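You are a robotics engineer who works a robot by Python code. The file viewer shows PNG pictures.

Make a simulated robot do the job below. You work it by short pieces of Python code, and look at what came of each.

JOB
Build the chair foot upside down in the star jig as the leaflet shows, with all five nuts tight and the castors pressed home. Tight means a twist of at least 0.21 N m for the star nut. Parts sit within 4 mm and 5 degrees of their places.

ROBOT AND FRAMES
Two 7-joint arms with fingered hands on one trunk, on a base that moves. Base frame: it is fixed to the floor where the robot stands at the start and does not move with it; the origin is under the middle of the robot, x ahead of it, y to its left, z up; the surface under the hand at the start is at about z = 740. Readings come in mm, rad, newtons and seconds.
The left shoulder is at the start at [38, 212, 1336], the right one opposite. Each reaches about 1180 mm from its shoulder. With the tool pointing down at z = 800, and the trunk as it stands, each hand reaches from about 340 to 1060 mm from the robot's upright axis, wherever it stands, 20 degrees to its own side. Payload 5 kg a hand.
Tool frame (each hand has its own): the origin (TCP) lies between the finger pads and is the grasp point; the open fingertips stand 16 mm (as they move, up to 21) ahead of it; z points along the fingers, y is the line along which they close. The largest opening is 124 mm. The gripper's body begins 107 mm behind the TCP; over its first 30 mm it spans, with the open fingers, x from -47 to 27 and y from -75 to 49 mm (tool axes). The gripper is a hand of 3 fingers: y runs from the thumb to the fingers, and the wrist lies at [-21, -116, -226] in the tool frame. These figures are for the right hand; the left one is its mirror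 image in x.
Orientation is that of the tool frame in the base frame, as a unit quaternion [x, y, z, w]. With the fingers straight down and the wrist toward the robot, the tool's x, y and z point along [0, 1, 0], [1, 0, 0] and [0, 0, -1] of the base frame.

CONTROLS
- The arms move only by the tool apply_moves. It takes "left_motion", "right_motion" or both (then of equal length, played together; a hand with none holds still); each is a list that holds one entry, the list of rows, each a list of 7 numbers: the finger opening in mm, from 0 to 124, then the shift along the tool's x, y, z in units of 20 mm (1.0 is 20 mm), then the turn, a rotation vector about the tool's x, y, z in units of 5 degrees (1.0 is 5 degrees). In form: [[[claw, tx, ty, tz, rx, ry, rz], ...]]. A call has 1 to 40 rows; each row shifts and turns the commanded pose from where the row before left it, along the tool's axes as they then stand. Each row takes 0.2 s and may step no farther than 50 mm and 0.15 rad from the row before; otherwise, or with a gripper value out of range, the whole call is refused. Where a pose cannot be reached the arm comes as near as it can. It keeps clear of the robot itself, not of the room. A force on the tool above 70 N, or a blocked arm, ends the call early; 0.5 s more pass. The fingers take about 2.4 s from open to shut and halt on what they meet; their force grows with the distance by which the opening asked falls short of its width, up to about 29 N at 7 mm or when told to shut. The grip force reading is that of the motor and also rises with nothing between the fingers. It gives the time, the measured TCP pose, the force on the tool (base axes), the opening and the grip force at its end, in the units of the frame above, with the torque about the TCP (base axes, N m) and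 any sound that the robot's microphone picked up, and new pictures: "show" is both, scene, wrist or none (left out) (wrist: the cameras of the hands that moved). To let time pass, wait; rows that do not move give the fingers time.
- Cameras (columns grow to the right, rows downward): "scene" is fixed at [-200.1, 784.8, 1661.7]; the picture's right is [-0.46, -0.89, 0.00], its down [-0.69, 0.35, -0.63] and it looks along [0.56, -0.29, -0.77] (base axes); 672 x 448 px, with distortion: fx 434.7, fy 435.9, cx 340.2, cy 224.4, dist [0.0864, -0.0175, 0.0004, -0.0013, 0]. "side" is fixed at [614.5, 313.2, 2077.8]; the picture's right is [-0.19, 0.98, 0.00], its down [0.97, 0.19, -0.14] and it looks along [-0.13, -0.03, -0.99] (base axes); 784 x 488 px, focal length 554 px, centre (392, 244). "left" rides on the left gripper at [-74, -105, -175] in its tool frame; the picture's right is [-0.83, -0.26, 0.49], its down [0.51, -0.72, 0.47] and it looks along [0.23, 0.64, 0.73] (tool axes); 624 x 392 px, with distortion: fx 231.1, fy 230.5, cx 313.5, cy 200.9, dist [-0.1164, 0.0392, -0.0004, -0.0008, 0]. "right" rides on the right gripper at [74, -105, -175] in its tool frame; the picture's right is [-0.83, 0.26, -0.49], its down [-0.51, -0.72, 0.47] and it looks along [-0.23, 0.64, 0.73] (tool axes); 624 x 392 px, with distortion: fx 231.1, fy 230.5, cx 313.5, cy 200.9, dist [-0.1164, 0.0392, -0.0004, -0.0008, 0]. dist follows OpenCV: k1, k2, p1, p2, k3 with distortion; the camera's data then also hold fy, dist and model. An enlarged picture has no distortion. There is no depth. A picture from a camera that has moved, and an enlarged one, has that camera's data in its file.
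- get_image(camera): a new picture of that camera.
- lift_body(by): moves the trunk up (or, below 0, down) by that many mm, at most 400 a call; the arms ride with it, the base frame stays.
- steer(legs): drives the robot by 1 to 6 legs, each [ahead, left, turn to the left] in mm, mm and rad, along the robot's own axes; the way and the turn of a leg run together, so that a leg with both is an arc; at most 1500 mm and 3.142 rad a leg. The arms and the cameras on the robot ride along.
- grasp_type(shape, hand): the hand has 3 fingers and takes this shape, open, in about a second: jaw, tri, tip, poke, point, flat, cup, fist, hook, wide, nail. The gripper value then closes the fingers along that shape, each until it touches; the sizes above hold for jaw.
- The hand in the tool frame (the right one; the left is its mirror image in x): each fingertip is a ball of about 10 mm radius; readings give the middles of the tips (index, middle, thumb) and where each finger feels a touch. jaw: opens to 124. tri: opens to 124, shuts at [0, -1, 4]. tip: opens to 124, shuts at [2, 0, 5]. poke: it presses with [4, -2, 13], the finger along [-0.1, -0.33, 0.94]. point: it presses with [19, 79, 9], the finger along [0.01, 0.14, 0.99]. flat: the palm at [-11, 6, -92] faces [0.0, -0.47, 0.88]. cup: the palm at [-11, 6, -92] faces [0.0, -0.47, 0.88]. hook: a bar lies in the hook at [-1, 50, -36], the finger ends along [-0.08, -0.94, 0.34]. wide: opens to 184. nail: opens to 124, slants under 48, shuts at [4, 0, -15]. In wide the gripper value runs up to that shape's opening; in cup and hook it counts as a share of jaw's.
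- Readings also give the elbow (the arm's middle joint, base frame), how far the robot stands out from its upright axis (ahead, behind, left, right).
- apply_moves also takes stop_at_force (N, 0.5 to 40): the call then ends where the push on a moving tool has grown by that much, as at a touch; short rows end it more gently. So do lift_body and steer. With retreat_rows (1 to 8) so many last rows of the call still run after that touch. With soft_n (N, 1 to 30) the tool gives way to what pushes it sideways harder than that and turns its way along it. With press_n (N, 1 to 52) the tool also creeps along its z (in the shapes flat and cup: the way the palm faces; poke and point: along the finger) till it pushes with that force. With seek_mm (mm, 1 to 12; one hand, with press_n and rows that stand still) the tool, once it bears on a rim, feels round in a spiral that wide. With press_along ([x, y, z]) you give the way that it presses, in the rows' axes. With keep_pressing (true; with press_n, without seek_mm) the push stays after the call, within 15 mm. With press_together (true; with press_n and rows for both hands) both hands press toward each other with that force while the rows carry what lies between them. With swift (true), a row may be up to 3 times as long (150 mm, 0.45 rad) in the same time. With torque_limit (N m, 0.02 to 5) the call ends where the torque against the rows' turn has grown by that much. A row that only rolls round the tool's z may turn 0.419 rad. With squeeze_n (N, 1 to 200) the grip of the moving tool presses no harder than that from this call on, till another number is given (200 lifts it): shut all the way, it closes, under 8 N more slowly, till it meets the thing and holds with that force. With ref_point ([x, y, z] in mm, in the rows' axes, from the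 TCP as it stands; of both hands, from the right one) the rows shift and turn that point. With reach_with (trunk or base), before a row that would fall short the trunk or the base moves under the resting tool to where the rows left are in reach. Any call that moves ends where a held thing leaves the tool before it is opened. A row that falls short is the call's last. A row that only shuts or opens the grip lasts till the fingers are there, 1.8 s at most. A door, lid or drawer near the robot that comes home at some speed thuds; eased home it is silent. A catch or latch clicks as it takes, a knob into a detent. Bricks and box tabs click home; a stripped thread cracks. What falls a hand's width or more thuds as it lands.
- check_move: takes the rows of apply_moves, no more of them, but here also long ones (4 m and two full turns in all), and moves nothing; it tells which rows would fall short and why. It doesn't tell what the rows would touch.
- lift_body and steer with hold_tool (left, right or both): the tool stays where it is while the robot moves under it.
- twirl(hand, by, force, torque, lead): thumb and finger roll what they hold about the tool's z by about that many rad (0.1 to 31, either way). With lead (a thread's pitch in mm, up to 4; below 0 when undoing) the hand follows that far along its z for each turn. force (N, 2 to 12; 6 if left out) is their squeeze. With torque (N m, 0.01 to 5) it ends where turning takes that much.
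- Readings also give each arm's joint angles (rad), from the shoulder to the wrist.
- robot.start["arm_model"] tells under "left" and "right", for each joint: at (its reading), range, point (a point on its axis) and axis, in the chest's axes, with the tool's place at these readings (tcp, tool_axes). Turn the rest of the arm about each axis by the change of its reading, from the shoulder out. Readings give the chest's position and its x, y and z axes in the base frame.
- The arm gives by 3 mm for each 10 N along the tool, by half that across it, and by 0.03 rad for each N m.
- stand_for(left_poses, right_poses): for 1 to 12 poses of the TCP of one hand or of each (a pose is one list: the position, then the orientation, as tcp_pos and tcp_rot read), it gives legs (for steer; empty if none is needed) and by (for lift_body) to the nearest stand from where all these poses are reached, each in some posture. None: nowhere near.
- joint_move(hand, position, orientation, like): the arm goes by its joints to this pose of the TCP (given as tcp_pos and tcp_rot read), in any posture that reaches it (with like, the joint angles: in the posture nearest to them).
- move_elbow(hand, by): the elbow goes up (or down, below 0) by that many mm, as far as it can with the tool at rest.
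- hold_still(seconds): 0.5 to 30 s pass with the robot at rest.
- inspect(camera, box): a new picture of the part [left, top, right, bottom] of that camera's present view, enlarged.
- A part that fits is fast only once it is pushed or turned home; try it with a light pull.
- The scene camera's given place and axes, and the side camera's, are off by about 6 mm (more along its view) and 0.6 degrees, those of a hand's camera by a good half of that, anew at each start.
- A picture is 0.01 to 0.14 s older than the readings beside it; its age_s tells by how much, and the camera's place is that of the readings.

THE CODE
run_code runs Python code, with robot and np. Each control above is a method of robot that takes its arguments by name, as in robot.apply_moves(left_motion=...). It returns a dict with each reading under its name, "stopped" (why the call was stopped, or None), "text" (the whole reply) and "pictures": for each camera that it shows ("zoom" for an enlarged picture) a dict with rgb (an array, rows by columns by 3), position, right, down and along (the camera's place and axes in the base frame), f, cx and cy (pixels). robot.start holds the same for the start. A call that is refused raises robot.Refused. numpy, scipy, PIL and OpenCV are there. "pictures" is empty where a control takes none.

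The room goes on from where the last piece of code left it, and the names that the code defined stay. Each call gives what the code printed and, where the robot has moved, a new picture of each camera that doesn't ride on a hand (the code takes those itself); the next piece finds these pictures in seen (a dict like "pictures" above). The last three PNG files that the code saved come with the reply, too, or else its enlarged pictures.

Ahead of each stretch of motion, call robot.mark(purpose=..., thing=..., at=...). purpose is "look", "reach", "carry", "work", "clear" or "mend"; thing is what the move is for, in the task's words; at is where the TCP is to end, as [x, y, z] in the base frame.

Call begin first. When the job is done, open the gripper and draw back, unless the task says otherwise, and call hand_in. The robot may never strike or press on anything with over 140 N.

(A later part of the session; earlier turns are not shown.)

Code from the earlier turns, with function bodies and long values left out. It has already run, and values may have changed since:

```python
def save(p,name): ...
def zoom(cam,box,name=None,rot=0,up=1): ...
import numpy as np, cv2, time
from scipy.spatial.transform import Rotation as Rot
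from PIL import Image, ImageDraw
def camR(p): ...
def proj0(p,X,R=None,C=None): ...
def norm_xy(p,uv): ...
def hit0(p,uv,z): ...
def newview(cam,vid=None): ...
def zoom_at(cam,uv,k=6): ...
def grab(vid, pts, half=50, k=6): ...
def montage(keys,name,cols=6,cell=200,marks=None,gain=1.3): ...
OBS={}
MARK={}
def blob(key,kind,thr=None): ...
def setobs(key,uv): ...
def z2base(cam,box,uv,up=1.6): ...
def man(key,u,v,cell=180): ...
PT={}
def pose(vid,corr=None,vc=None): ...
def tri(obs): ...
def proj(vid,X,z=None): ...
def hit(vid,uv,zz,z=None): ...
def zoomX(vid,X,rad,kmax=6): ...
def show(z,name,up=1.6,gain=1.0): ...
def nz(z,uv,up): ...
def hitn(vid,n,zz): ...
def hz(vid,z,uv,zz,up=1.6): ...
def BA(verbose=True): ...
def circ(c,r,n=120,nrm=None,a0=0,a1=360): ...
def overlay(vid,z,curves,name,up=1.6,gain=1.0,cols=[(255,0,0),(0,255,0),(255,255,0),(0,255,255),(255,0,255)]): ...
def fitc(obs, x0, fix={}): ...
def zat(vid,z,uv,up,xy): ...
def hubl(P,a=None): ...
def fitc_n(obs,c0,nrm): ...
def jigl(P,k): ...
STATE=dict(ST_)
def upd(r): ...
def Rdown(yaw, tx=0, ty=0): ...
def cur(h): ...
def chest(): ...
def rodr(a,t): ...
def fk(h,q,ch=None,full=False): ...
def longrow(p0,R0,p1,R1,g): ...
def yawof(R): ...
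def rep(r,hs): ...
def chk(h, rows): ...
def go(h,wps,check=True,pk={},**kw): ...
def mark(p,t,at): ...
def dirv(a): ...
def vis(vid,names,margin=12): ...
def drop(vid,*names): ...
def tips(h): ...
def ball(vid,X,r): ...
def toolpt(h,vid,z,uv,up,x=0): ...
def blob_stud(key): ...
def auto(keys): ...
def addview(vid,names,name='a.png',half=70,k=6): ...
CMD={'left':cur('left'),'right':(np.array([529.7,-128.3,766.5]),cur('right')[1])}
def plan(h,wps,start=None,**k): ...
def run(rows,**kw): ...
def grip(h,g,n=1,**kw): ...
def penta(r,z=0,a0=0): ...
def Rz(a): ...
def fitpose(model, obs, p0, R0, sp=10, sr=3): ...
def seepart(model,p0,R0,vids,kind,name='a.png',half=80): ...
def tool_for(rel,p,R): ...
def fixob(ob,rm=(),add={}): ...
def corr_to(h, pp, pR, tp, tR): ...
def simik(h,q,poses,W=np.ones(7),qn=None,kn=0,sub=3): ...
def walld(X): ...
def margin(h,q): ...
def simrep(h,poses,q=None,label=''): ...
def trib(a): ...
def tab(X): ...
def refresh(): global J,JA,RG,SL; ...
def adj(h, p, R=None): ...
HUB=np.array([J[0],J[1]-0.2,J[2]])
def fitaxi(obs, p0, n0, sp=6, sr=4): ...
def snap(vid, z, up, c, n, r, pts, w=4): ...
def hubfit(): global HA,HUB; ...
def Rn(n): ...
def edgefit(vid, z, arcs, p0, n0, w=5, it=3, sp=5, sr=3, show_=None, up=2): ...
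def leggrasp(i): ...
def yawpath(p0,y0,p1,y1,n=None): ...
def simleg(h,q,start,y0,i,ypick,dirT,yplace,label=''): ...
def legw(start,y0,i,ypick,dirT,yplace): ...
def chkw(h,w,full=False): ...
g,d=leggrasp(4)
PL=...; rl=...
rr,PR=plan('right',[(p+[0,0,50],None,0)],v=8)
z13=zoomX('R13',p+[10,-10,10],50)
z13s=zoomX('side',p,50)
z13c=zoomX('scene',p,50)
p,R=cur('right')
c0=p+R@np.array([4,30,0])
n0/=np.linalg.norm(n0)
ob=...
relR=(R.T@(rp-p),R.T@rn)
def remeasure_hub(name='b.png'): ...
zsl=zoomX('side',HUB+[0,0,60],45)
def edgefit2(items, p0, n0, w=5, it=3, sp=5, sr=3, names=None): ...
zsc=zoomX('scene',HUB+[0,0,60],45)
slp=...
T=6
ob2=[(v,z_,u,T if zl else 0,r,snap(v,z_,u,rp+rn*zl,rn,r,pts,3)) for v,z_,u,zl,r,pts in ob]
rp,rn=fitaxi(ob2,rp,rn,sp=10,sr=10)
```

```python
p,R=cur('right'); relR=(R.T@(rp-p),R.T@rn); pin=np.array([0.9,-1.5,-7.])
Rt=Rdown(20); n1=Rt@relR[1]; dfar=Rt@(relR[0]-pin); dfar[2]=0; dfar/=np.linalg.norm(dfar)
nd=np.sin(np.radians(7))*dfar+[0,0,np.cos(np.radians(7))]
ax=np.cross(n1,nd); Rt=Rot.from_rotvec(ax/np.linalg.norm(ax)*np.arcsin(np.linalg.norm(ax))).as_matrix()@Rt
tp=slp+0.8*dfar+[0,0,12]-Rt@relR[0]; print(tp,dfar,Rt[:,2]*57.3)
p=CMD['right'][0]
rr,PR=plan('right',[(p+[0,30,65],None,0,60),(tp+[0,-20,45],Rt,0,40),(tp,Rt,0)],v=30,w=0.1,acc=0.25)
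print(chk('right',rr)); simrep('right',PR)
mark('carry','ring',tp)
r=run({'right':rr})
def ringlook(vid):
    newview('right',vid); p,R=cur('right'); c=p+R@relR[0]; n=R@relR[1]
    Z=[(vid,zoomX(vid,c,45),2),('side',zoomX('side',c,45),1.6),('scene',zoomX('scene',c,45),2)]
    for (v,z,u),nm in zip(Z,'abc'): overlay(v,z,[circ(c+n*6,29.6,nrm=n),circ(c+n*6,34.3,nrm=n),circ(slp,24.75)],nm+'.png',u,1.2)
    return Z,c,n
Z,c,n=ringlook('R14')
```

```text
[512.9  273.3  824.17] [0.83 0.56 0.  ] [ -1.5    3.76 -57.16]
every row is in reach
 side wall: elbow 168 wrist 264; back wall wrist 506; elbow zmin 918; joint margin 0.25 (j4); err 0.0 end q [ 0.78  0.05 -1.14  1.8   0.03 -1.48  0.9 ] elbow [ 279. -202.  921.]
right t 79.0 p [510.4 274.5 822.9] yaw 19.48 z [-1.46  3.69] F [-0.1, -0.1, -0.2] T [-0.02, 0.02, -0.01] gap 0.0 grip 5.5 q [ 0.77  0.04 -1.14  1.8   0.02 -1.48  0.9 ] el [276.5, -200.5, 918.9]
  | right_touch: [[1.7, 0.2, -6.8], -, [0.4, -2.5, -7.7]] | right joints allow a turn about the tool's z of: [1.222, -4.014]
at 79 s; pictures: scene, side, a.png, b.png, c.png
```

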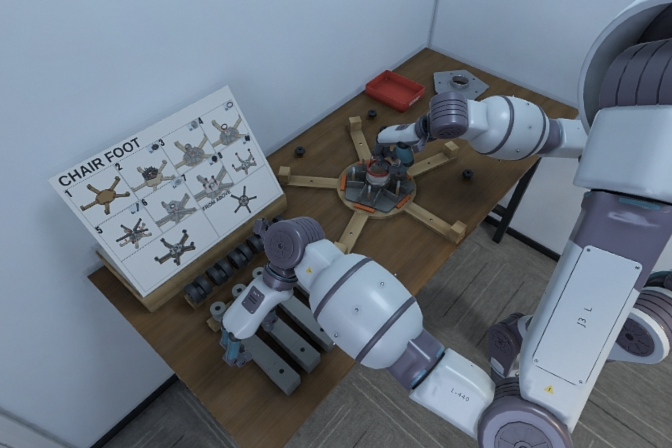

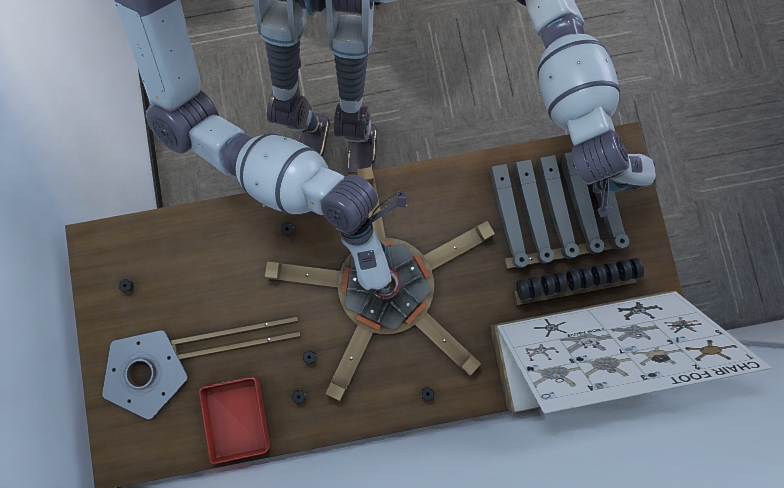

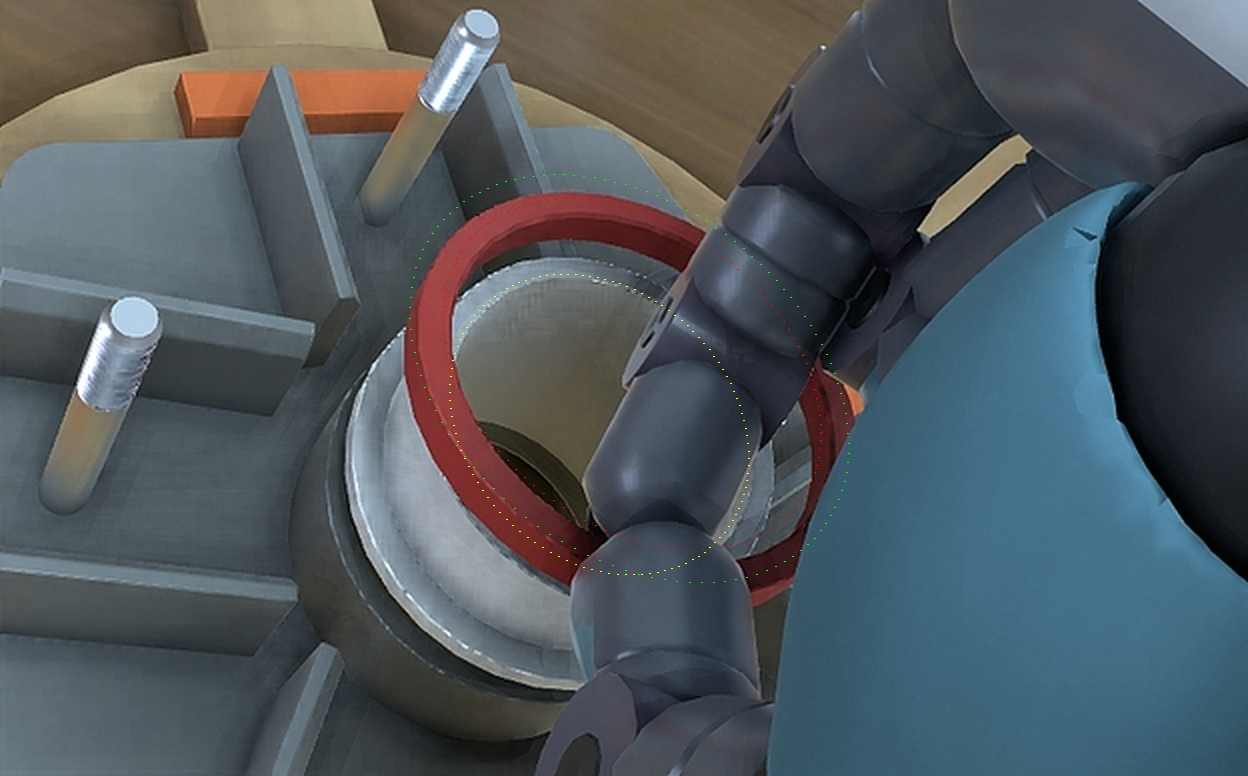

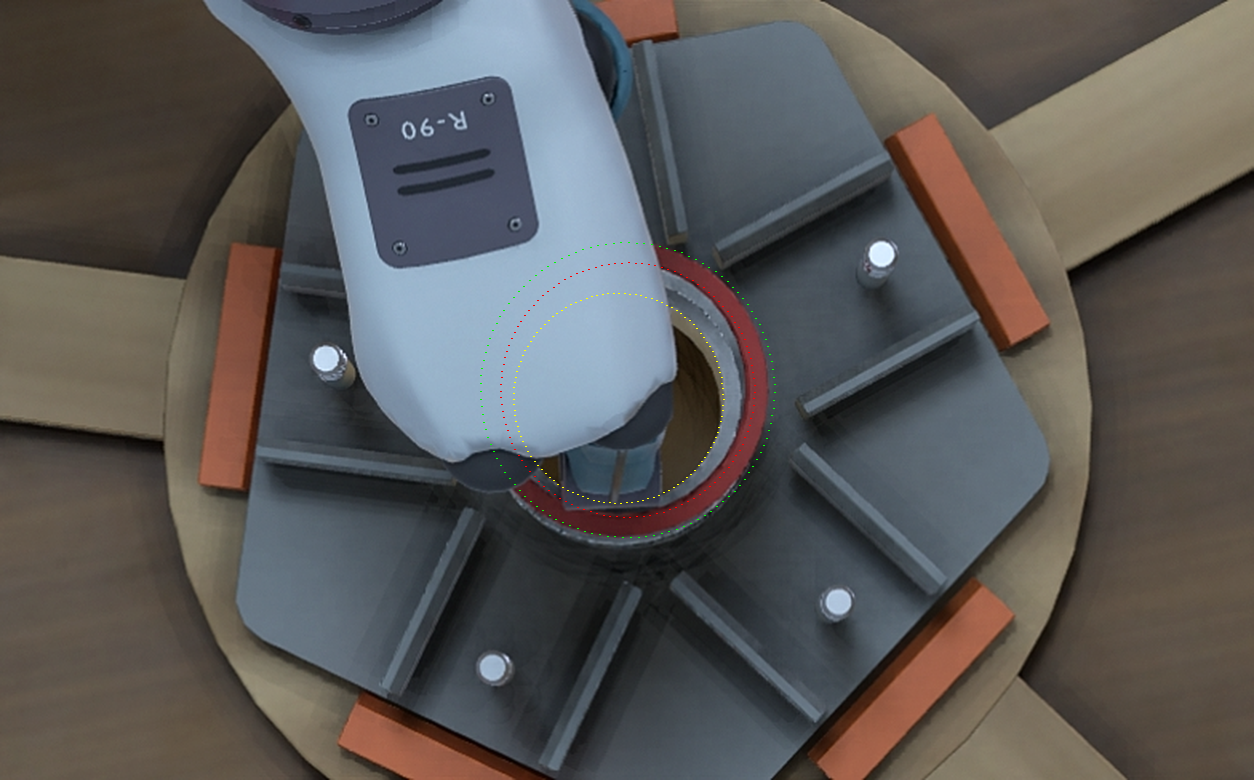

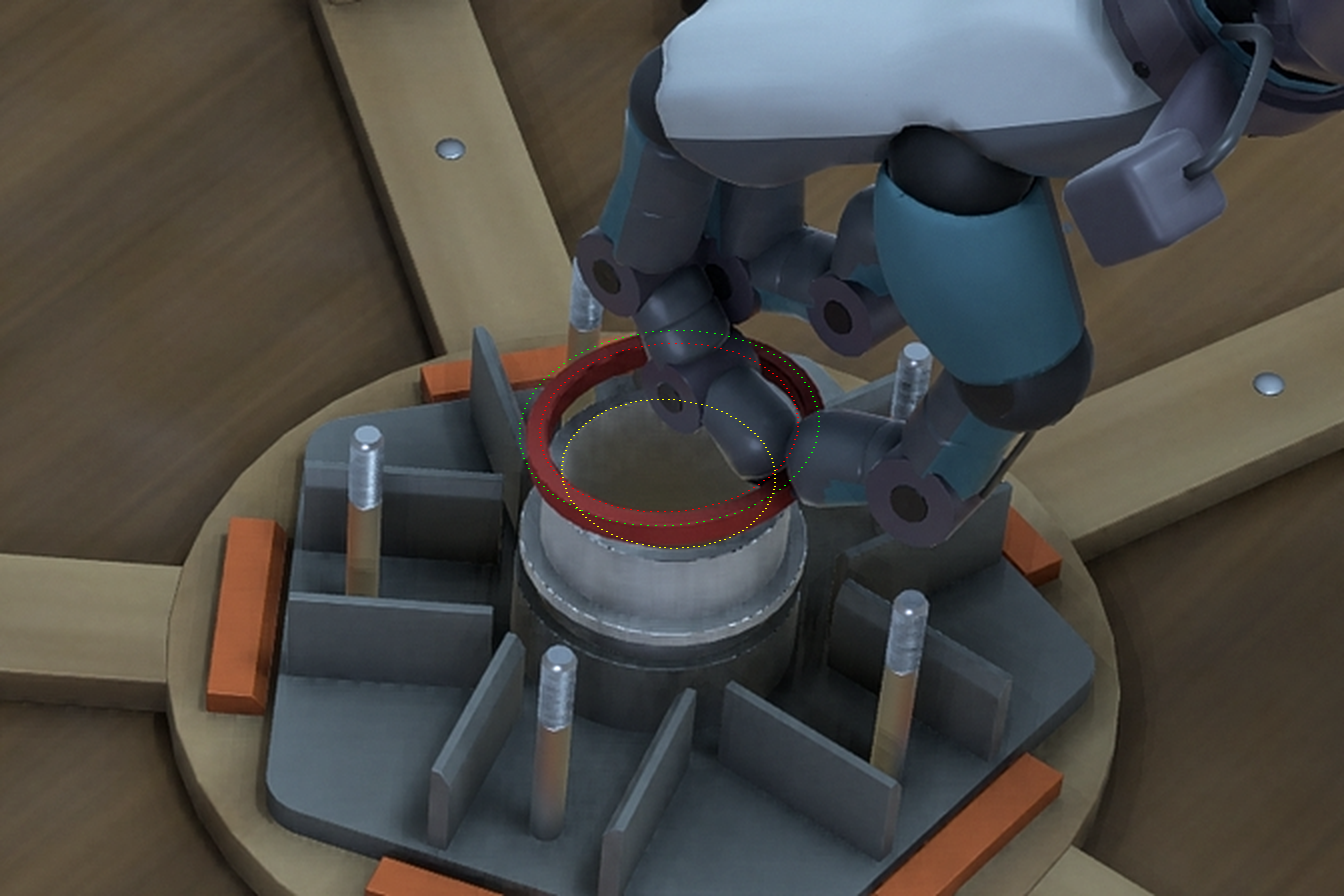

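```python
cl=[(0,6,34.3,[(560,193),(470,220),(660,211)]),(0,0,29.6,[(560,239),(500,256),(650,257),(815,460),(790,537)]),(0,6,29.6,[(453,350),(470,410),(530,485)]),(0,0,34.3,[(405,370),(440,470),(510,551)]),
    (1,6,34.3,[(768,385),(720,272),(735,480),(620,537)]),(1,6,29.6,[(746,385),(705,287),(620,516)]),
    (2,6,34.3,[(526,430),(570,365),(620,340)]),(2,0,34.3,[(660,547),(570,520),(750,527)]),(2,6,29.6,[(660,511),(590,492)])]
ob=[(*Z[i],zl,r,snap(*Z[i],c+n*zl,n,r,pts,3)) for i,zl,r,pts in cl]
rp,rn=fitaxi(ob,c,n,sp=10,sr=10)
p,R=cur('right'); relR=(R.T@(rp-p),R.T@rn); print(relR,'offset',rp-slp,'along far',(rp-slp)@dfar, 'tilt along',rn@dfar*57.3)
for (v,z,u),nm in zip(Z,'abc'):
    if v!='side': overlay(v,z,[circ(rp+rn*6,29.6,nrm=rn),circ(rp+rn*6,34.3,nrm=rn),circ(rp,34.3,nrm=rn)],nm+'.png',u,1.2)
```

```text
res 1.05 p [533.89 289.67 822.97] tilt [6.29 6.22] sd [0.18 0.09 0.24 0.2  0.31]
(array([ 6.46, 27.21,  0.31]), array([ 0.13,  0.14, -0.98])) offset [-2.3  -0.57 10.63] along far -2.228684593173884 tilt along 8.69415319695113
at 79 s; pictures: a.png, c.png
```

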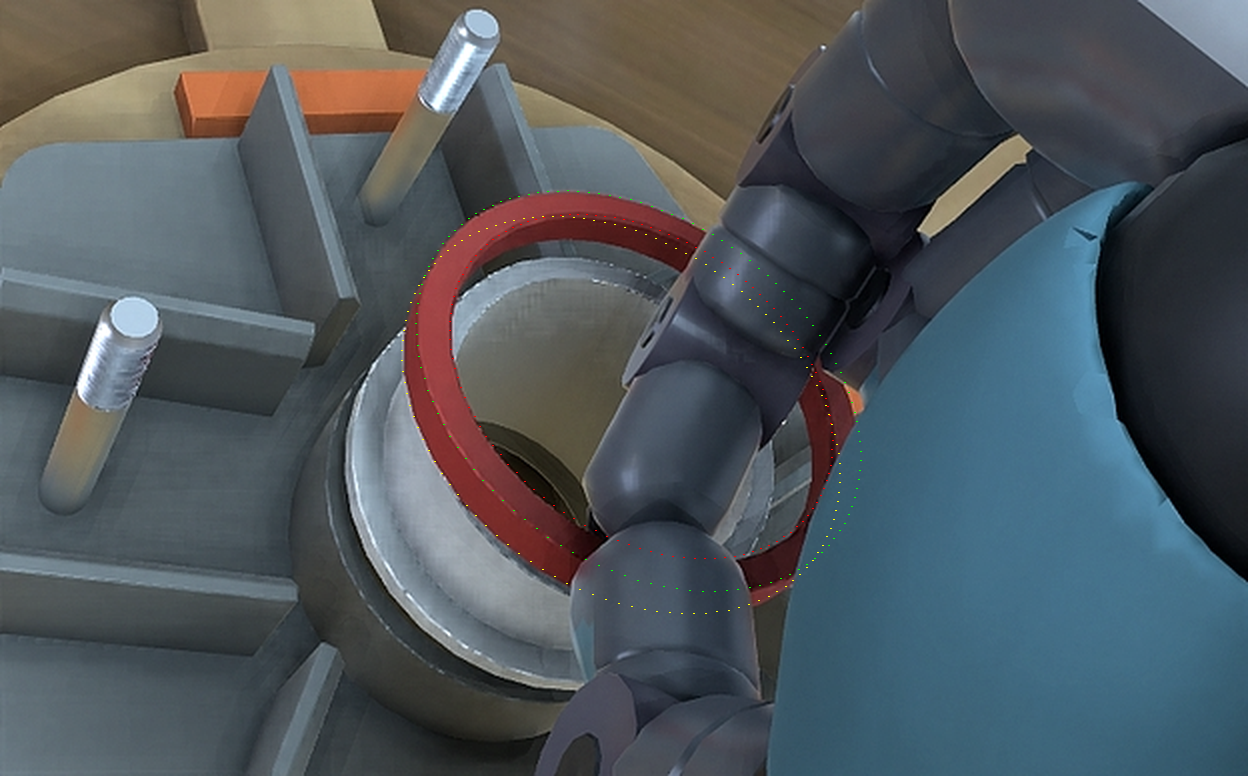

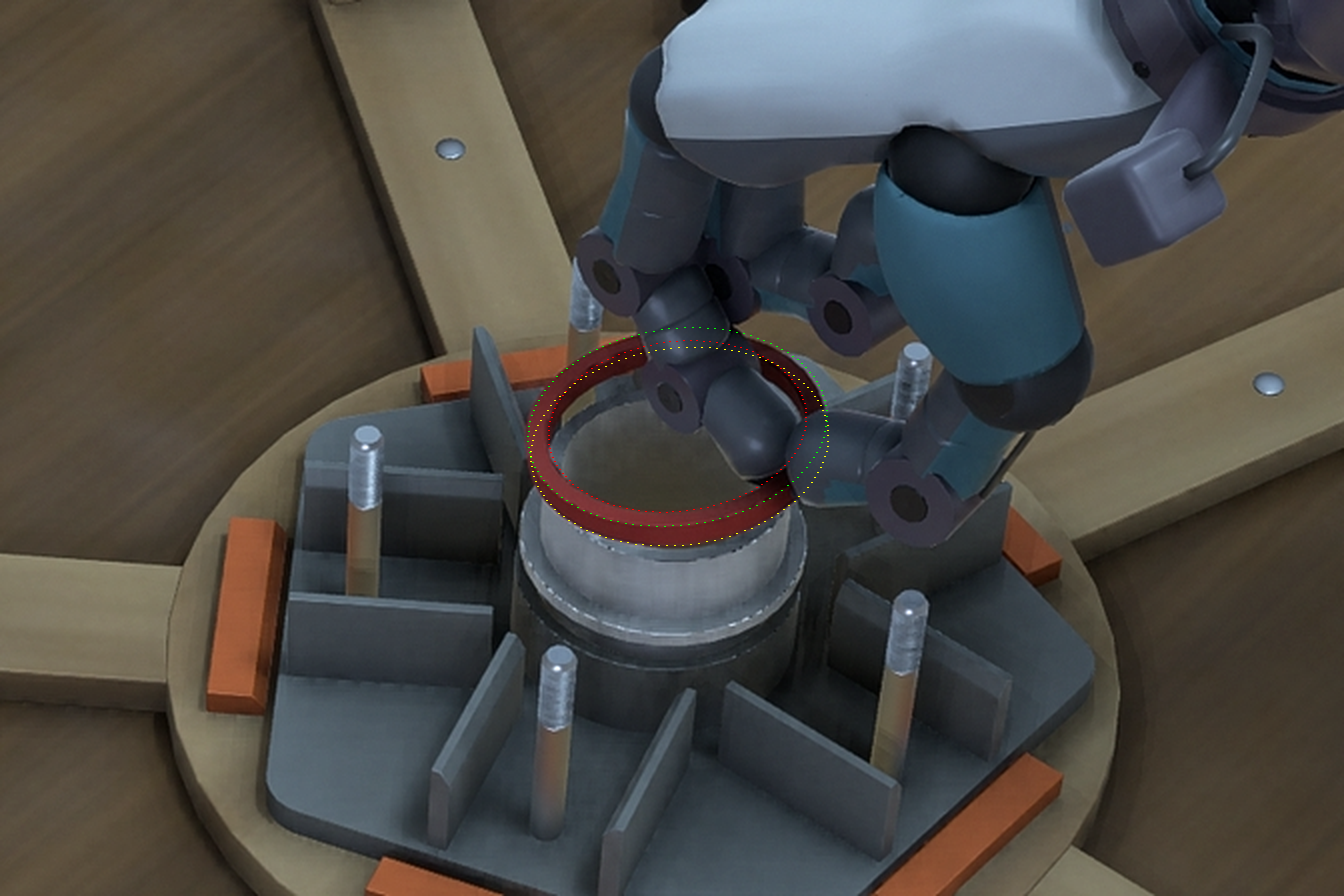

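```python
dfar=np.r_[rn[:2],0]; dfar=dfar/np.linalg.norm(dfar)*0.5+np.array([0.83,0.56,0])*0.5; dfar/=np.linalg.norm(dfar)
d=slp+1.6*dfar-rp; p,R=CMD['right']; print(d)
mark('carry','ring',p+d)
r=go('right',[(p+[d[0],d[1],-4],None,0,2),(p+d,None,0)],pk=dict(v=3.5))
def ringfit(vid):
    global relR
    Z,c,n=ringlook(vid); ob=[]
    for (i,zl,r,pts),o in zip(cl,ob0):
        # same places on the ring as before
        uv=proj(Z[i][0],c+o,Z[i][1])*Z[i][2]-0.5; ob.append((*Z[i],zl,r,snap(*Z[i],c+n*zl,n,r,uv,5)))
    a,b=fitaxi(ob,c,n,sp=10,sr=10); p,R=cur('right'); relR=(R.T@(a-p),R.T@b)
    print('offset',a-slp,'along',(a-slp)@dfar,'across',(a-slp)@np.cross([0,0,1],dfar))
    for (v,z,u),nm in zip(Z,'abc'): overlay(v,z,[circ(a+b*6,29.6,nrm=b),circ(a+b*6,34.3,nrm=b),circ(slp,24.75)],nm+'.png',u,1.2)
    return a,b
ob0=[]
for v,z,u,zl,r_,pts in ob:
    Rc,C=pose(v); P=[]
    for uv in pts:
        dd=Rc@np.r_[nz(z,uv,u),1]; P.append(C+dd*((rp+rn*zl-C)@rn)/(dd@rn)-rp)
    ob0.append(np.array(P))
rp,rn=ringfit('R15')
```

```text
[  3.54   1.59 -10.63]
right t 80.5 p [514.2 276.  813.5] yaw 19.47 z [-1.39  3.79] F [0.8, 0.2, -0.2] T [0.02, -0.01, 0.01] gap 0.0 grip 5.2 q [ 0.77  0.04 -1.14  1.78  0.02 -1.46  0.9 ] el [276.2, -201.1, 919.0]
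  | right_touch: [[0.0, -0.3, -6.5], -, [0.8, -3.1, -7.1]] | right joints allow a turn about the tool's z of: [1.222, -4.014]
res 1.36 p [537.86 291.05 812.49] tilt [6.39 6.34] sd [0.16 0.1  0.25 0.25 0.45]
offset [1.66 0.81 0.15] along 1.7965261629320617 across -0.43126839626145674
at 81 s; pictures: scene, side, a.png, b.png, c.png
```

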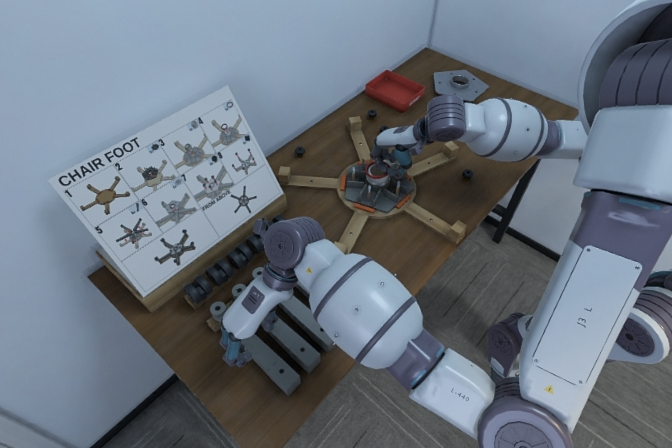

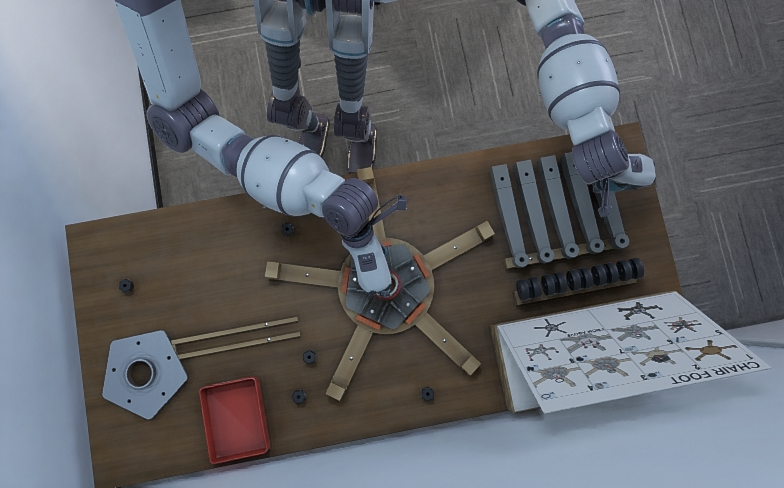

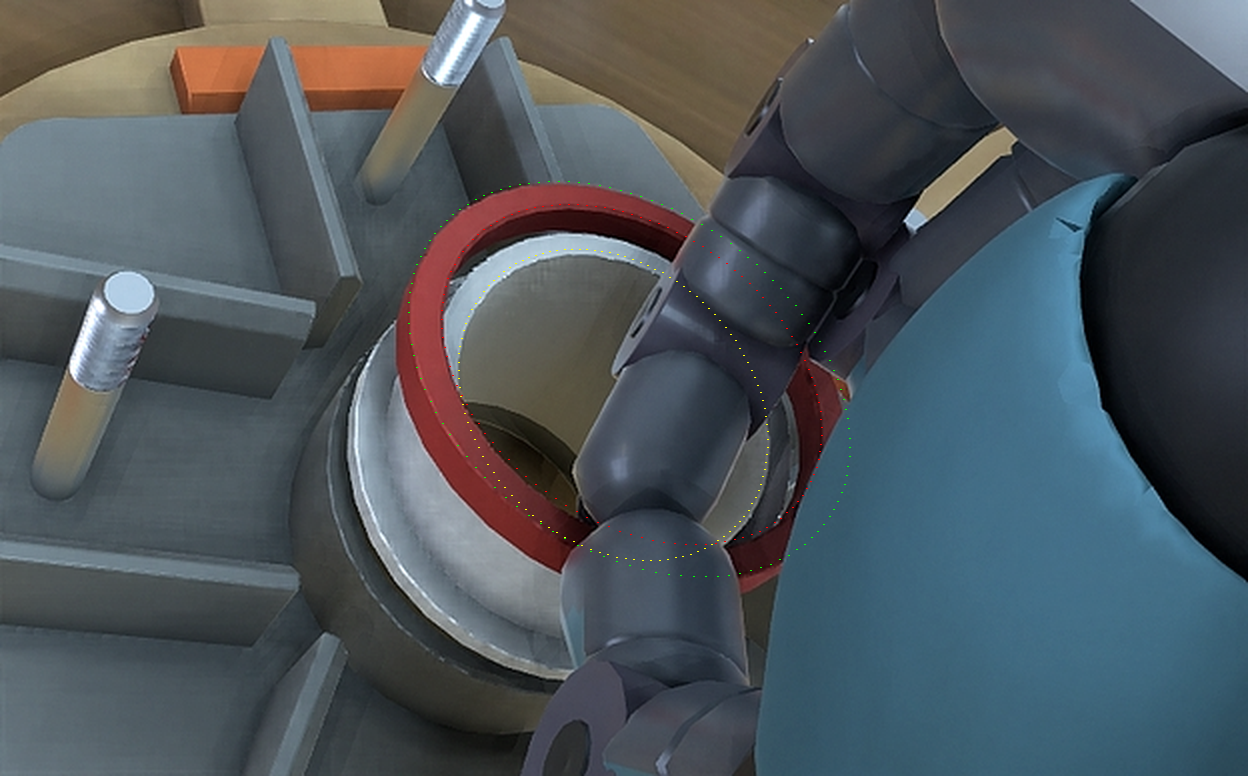

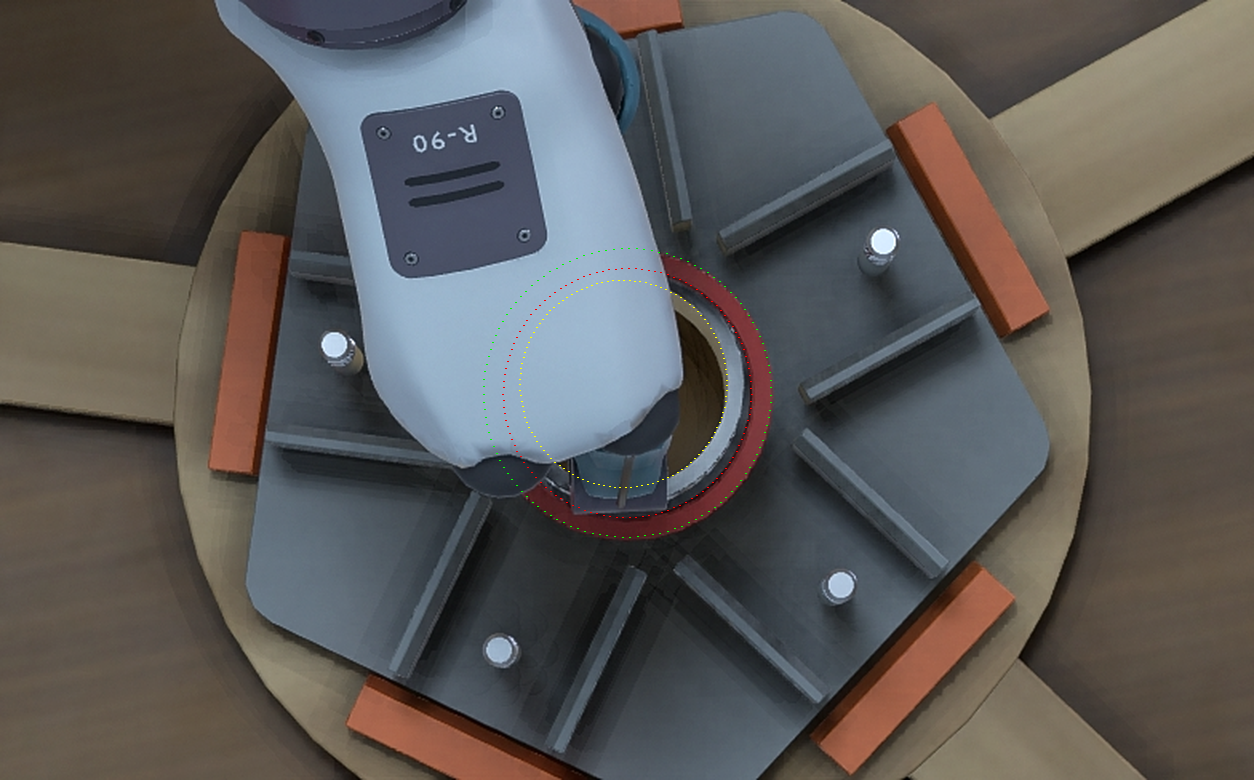

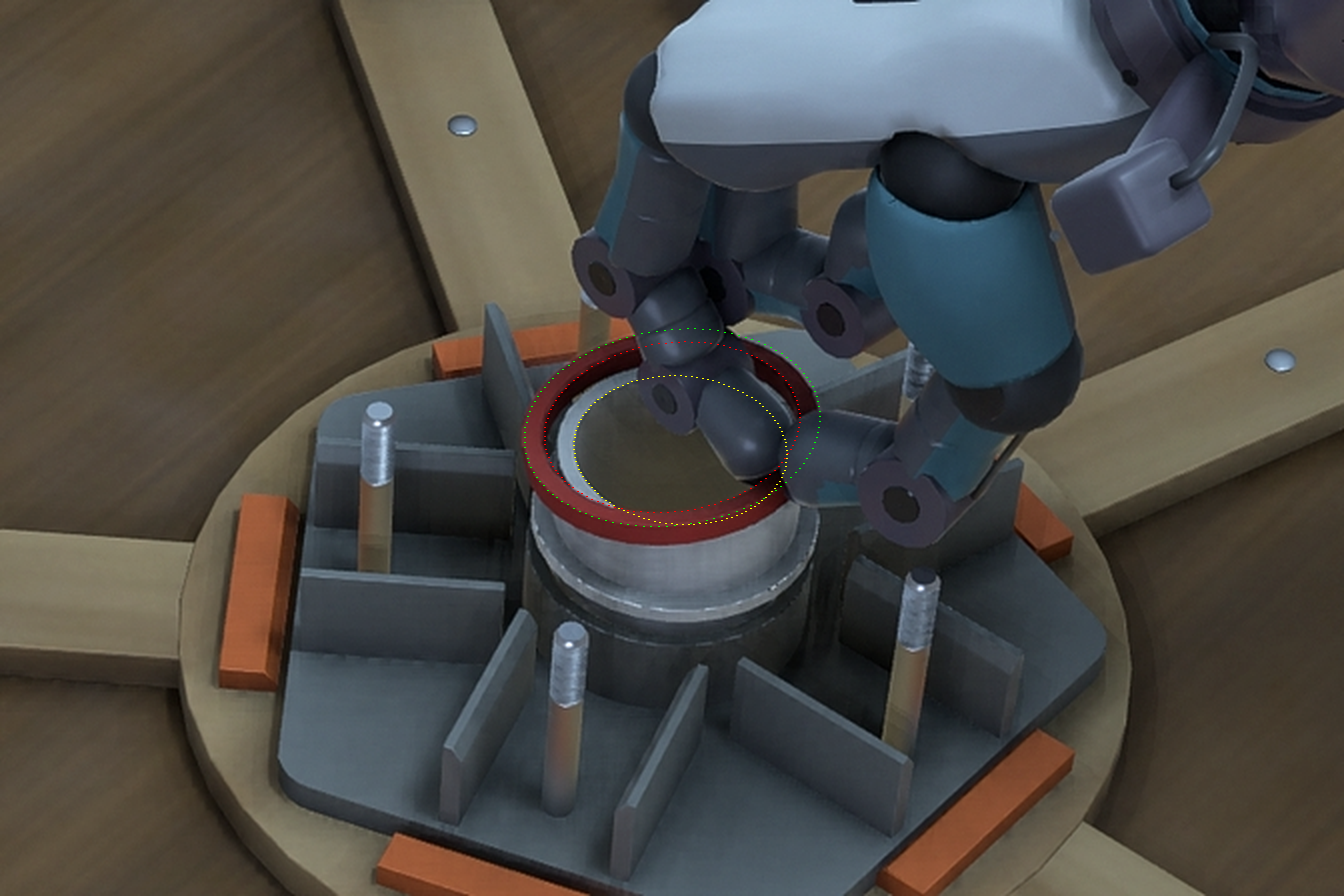

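```python
d=slp-0.7*dfar+[0,0,-4.6]-rp; p,R=CMD['right']; print(d)
mark('carry','ring',p+d)
r=go('right',[(p+[d[0]*.9,d[1]*.9,-2.2],None,0,1),(p+d,None,0)],pk=dict(v=2.5))
rp,rn=ringfit('R16')
```

```text
[-2.2  -1.25 -4.75]
right t 81.6 p [513.2 274.1 809.5] yaw 19.47 z [-1.39  3.79] F [-0.7, -0.6, 0.3] T [0.03, -0.01, -0.03] gap 0.0 grip 5.6 q [ 0.76  0.05 -1.15  1.78  0.01 -1.45  0.9 ] el [273.1, -199.8, 914.9]
  | right_touch: [[1.2, 0.0, -7.3], -, [1.6, -2.7, -6.6]] | right joints allow a turn about the tool's z of: [1.222, -4.014]
res 1.53 p [536.45 289.71 808.92] tilt [5.91 6.14] sd [0.26 0.12 0.37 0.21 0.48]
offset [ 0.26 -0.54 -3.42] along -0.1422694877082478 across -0.5761238767415432
at 82 s; pictures: scene, side, a.png, b.png, c.png
```

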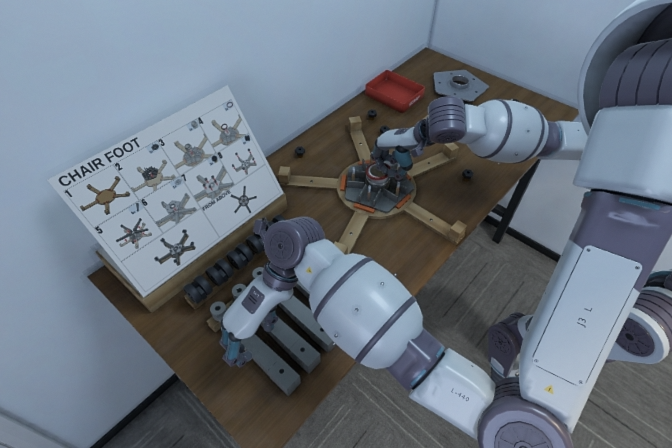

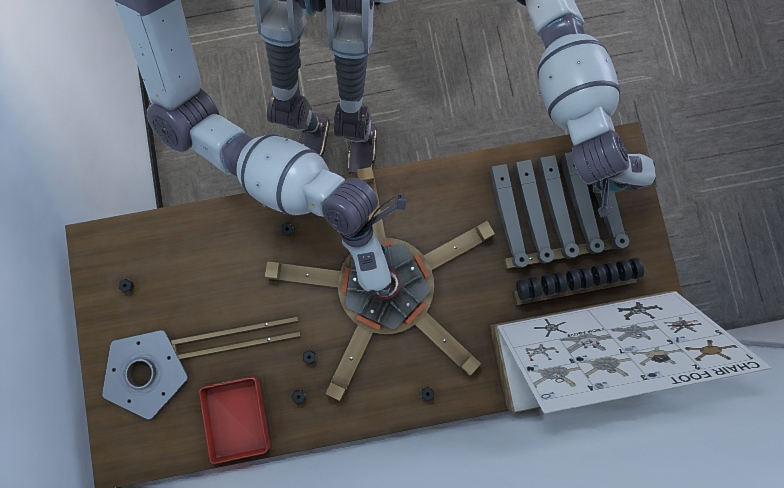

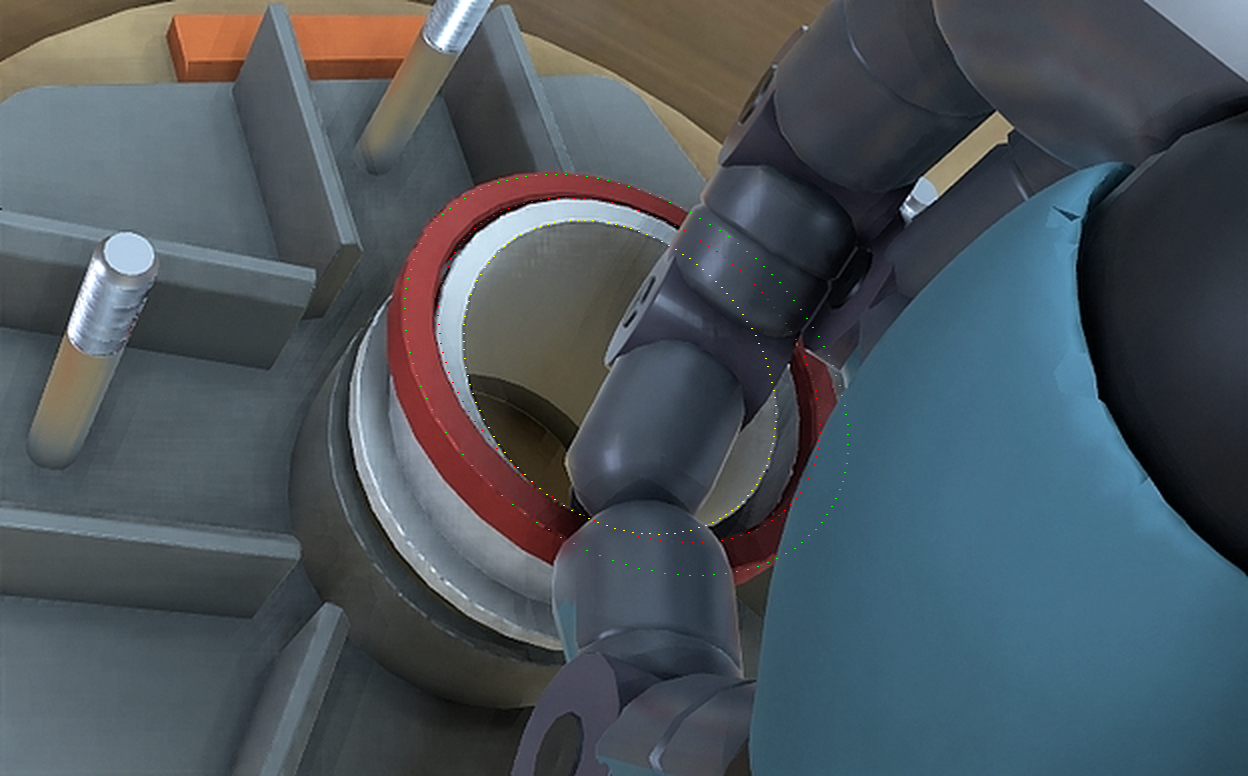

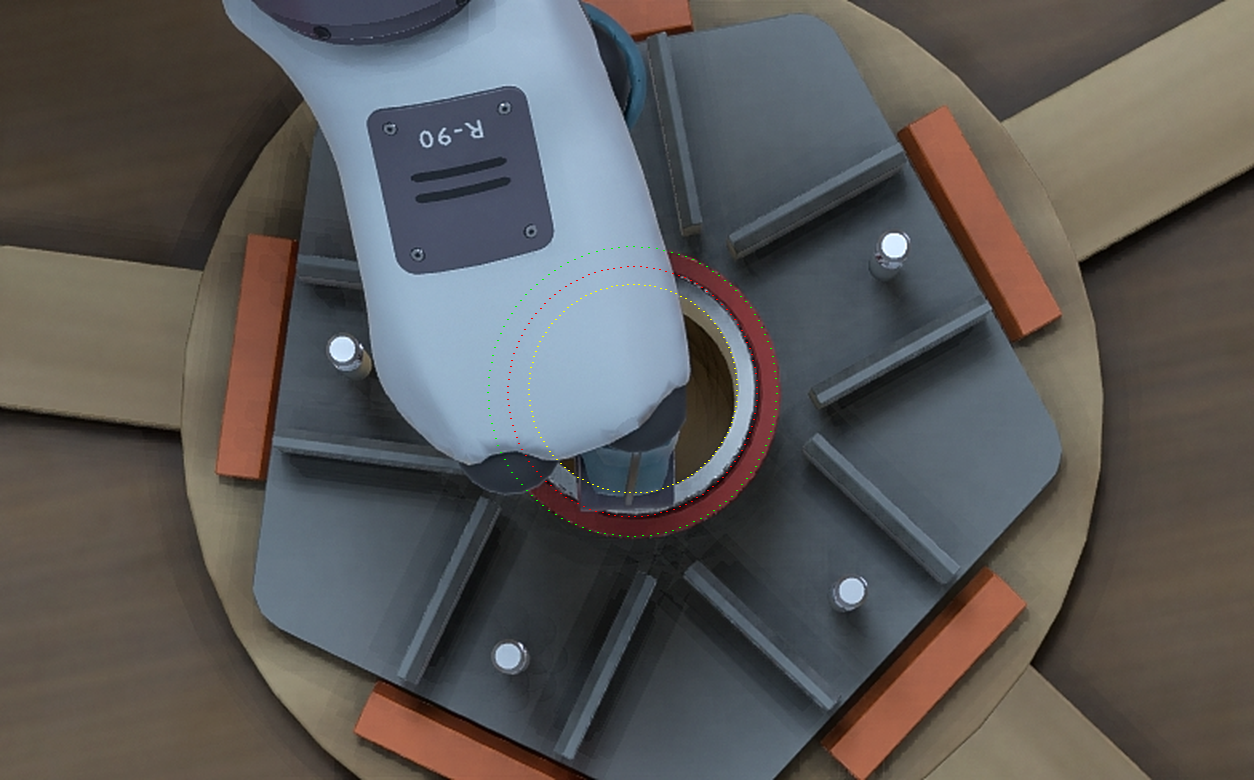

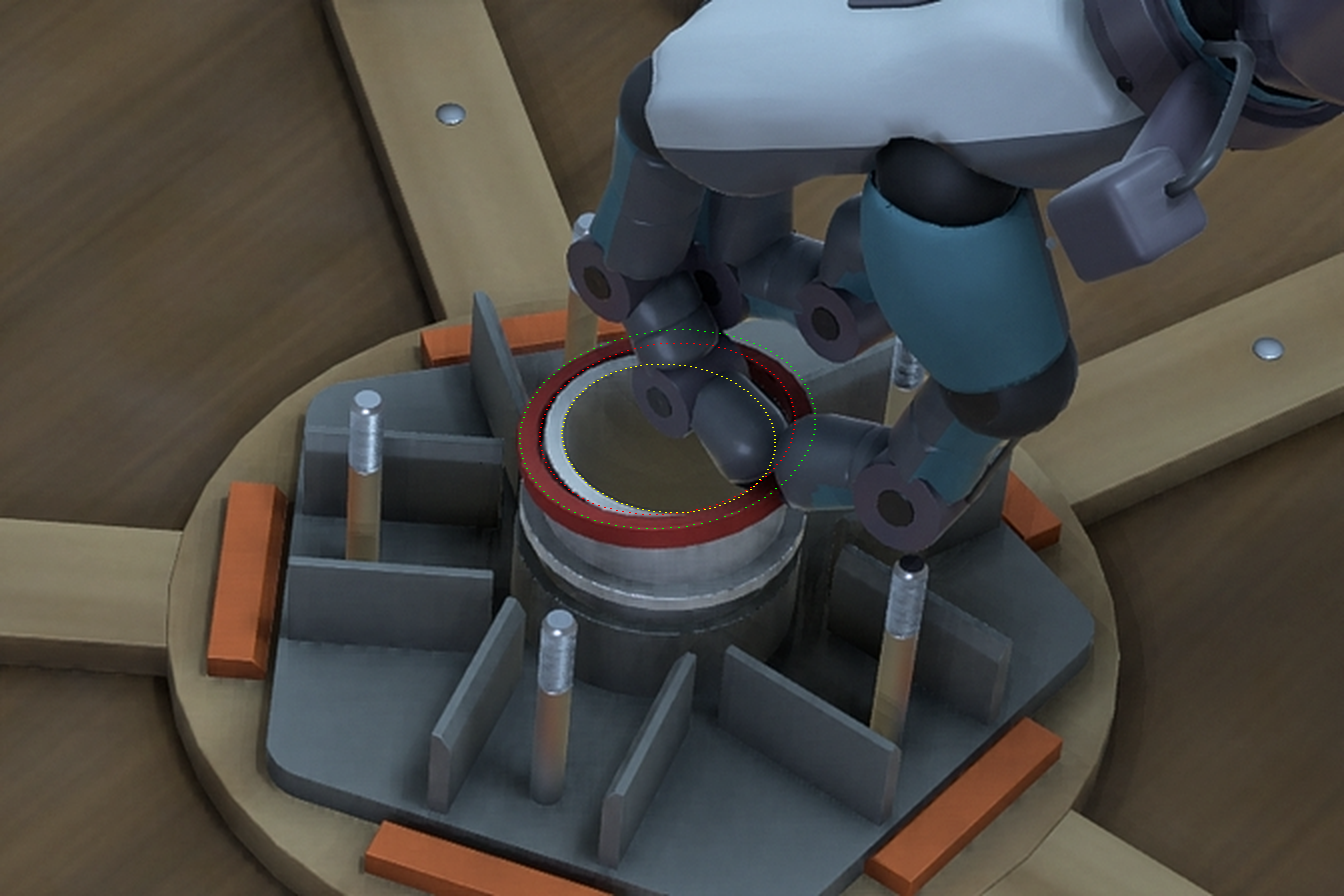

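```python
p,R=CMD['right']; d=np.array([-0.5,0.1,-1.5])
r=go('right',[(p+d,None,0)],pk=dict(v=2.5))
mark('clear','ring',p+[0,0,60])
r=grip('right',14,2); print(STATE['right_fingertips'])
newview('right','R17'); c=slp-[0,0,18.5]
for (v,u),nm in zip((('R17',2),('scene',2)),'ab'): overlay(v,zoomX(v,slp,45),[circ(c+[0,0,6],34.3),circ(slp,24.75)],nm+'.png',u,1.2)
```

```text
right t 82.1 p [514.5 274.7 807.1] yaw 19.47 z [-1.39  3.79] F [-0.2, 0.1, -0.8] T [0.0, 0.01, 0.0] gap 0.0 grip 4.8 q [ 0.76  0.05 -1.15  1.78  0.01 -1.45  0.9 ] el [272.5, -203.1, 919.6]
  | right_touch: [[1.1, 0.0, -7.5], -, [1.1, -3.6, -6.6]] | right joints allow a turn about the tool's z of: [1.222, -4.014]
right t 83.5 p [513.5 274.2 807.5] yaw 19.47 z [-1.39  3.79] F [0.1, 0.6, -0.3] T [-0.01, -0.01, 0.02] gap 13.3 grip 0.0 q [ 0.76  0.05 -1.15  1.77  0.01 -1.45  0.9 ] el [269.7, -202.0, 918.9]
  | left_mean force: [0.05, -0.16, -0.05] | right_mean force: [0.04, -0.07, 0.07] | right joints allow a turn about the tool's z of: [1.222, -4.014]
[[6.7, 17.3, -13.7], [-12.4, -4.0, -56.7], [3.6, -18.4, -15.6]]
at 84 s; pictures: scene, side, a.png, b.png
```

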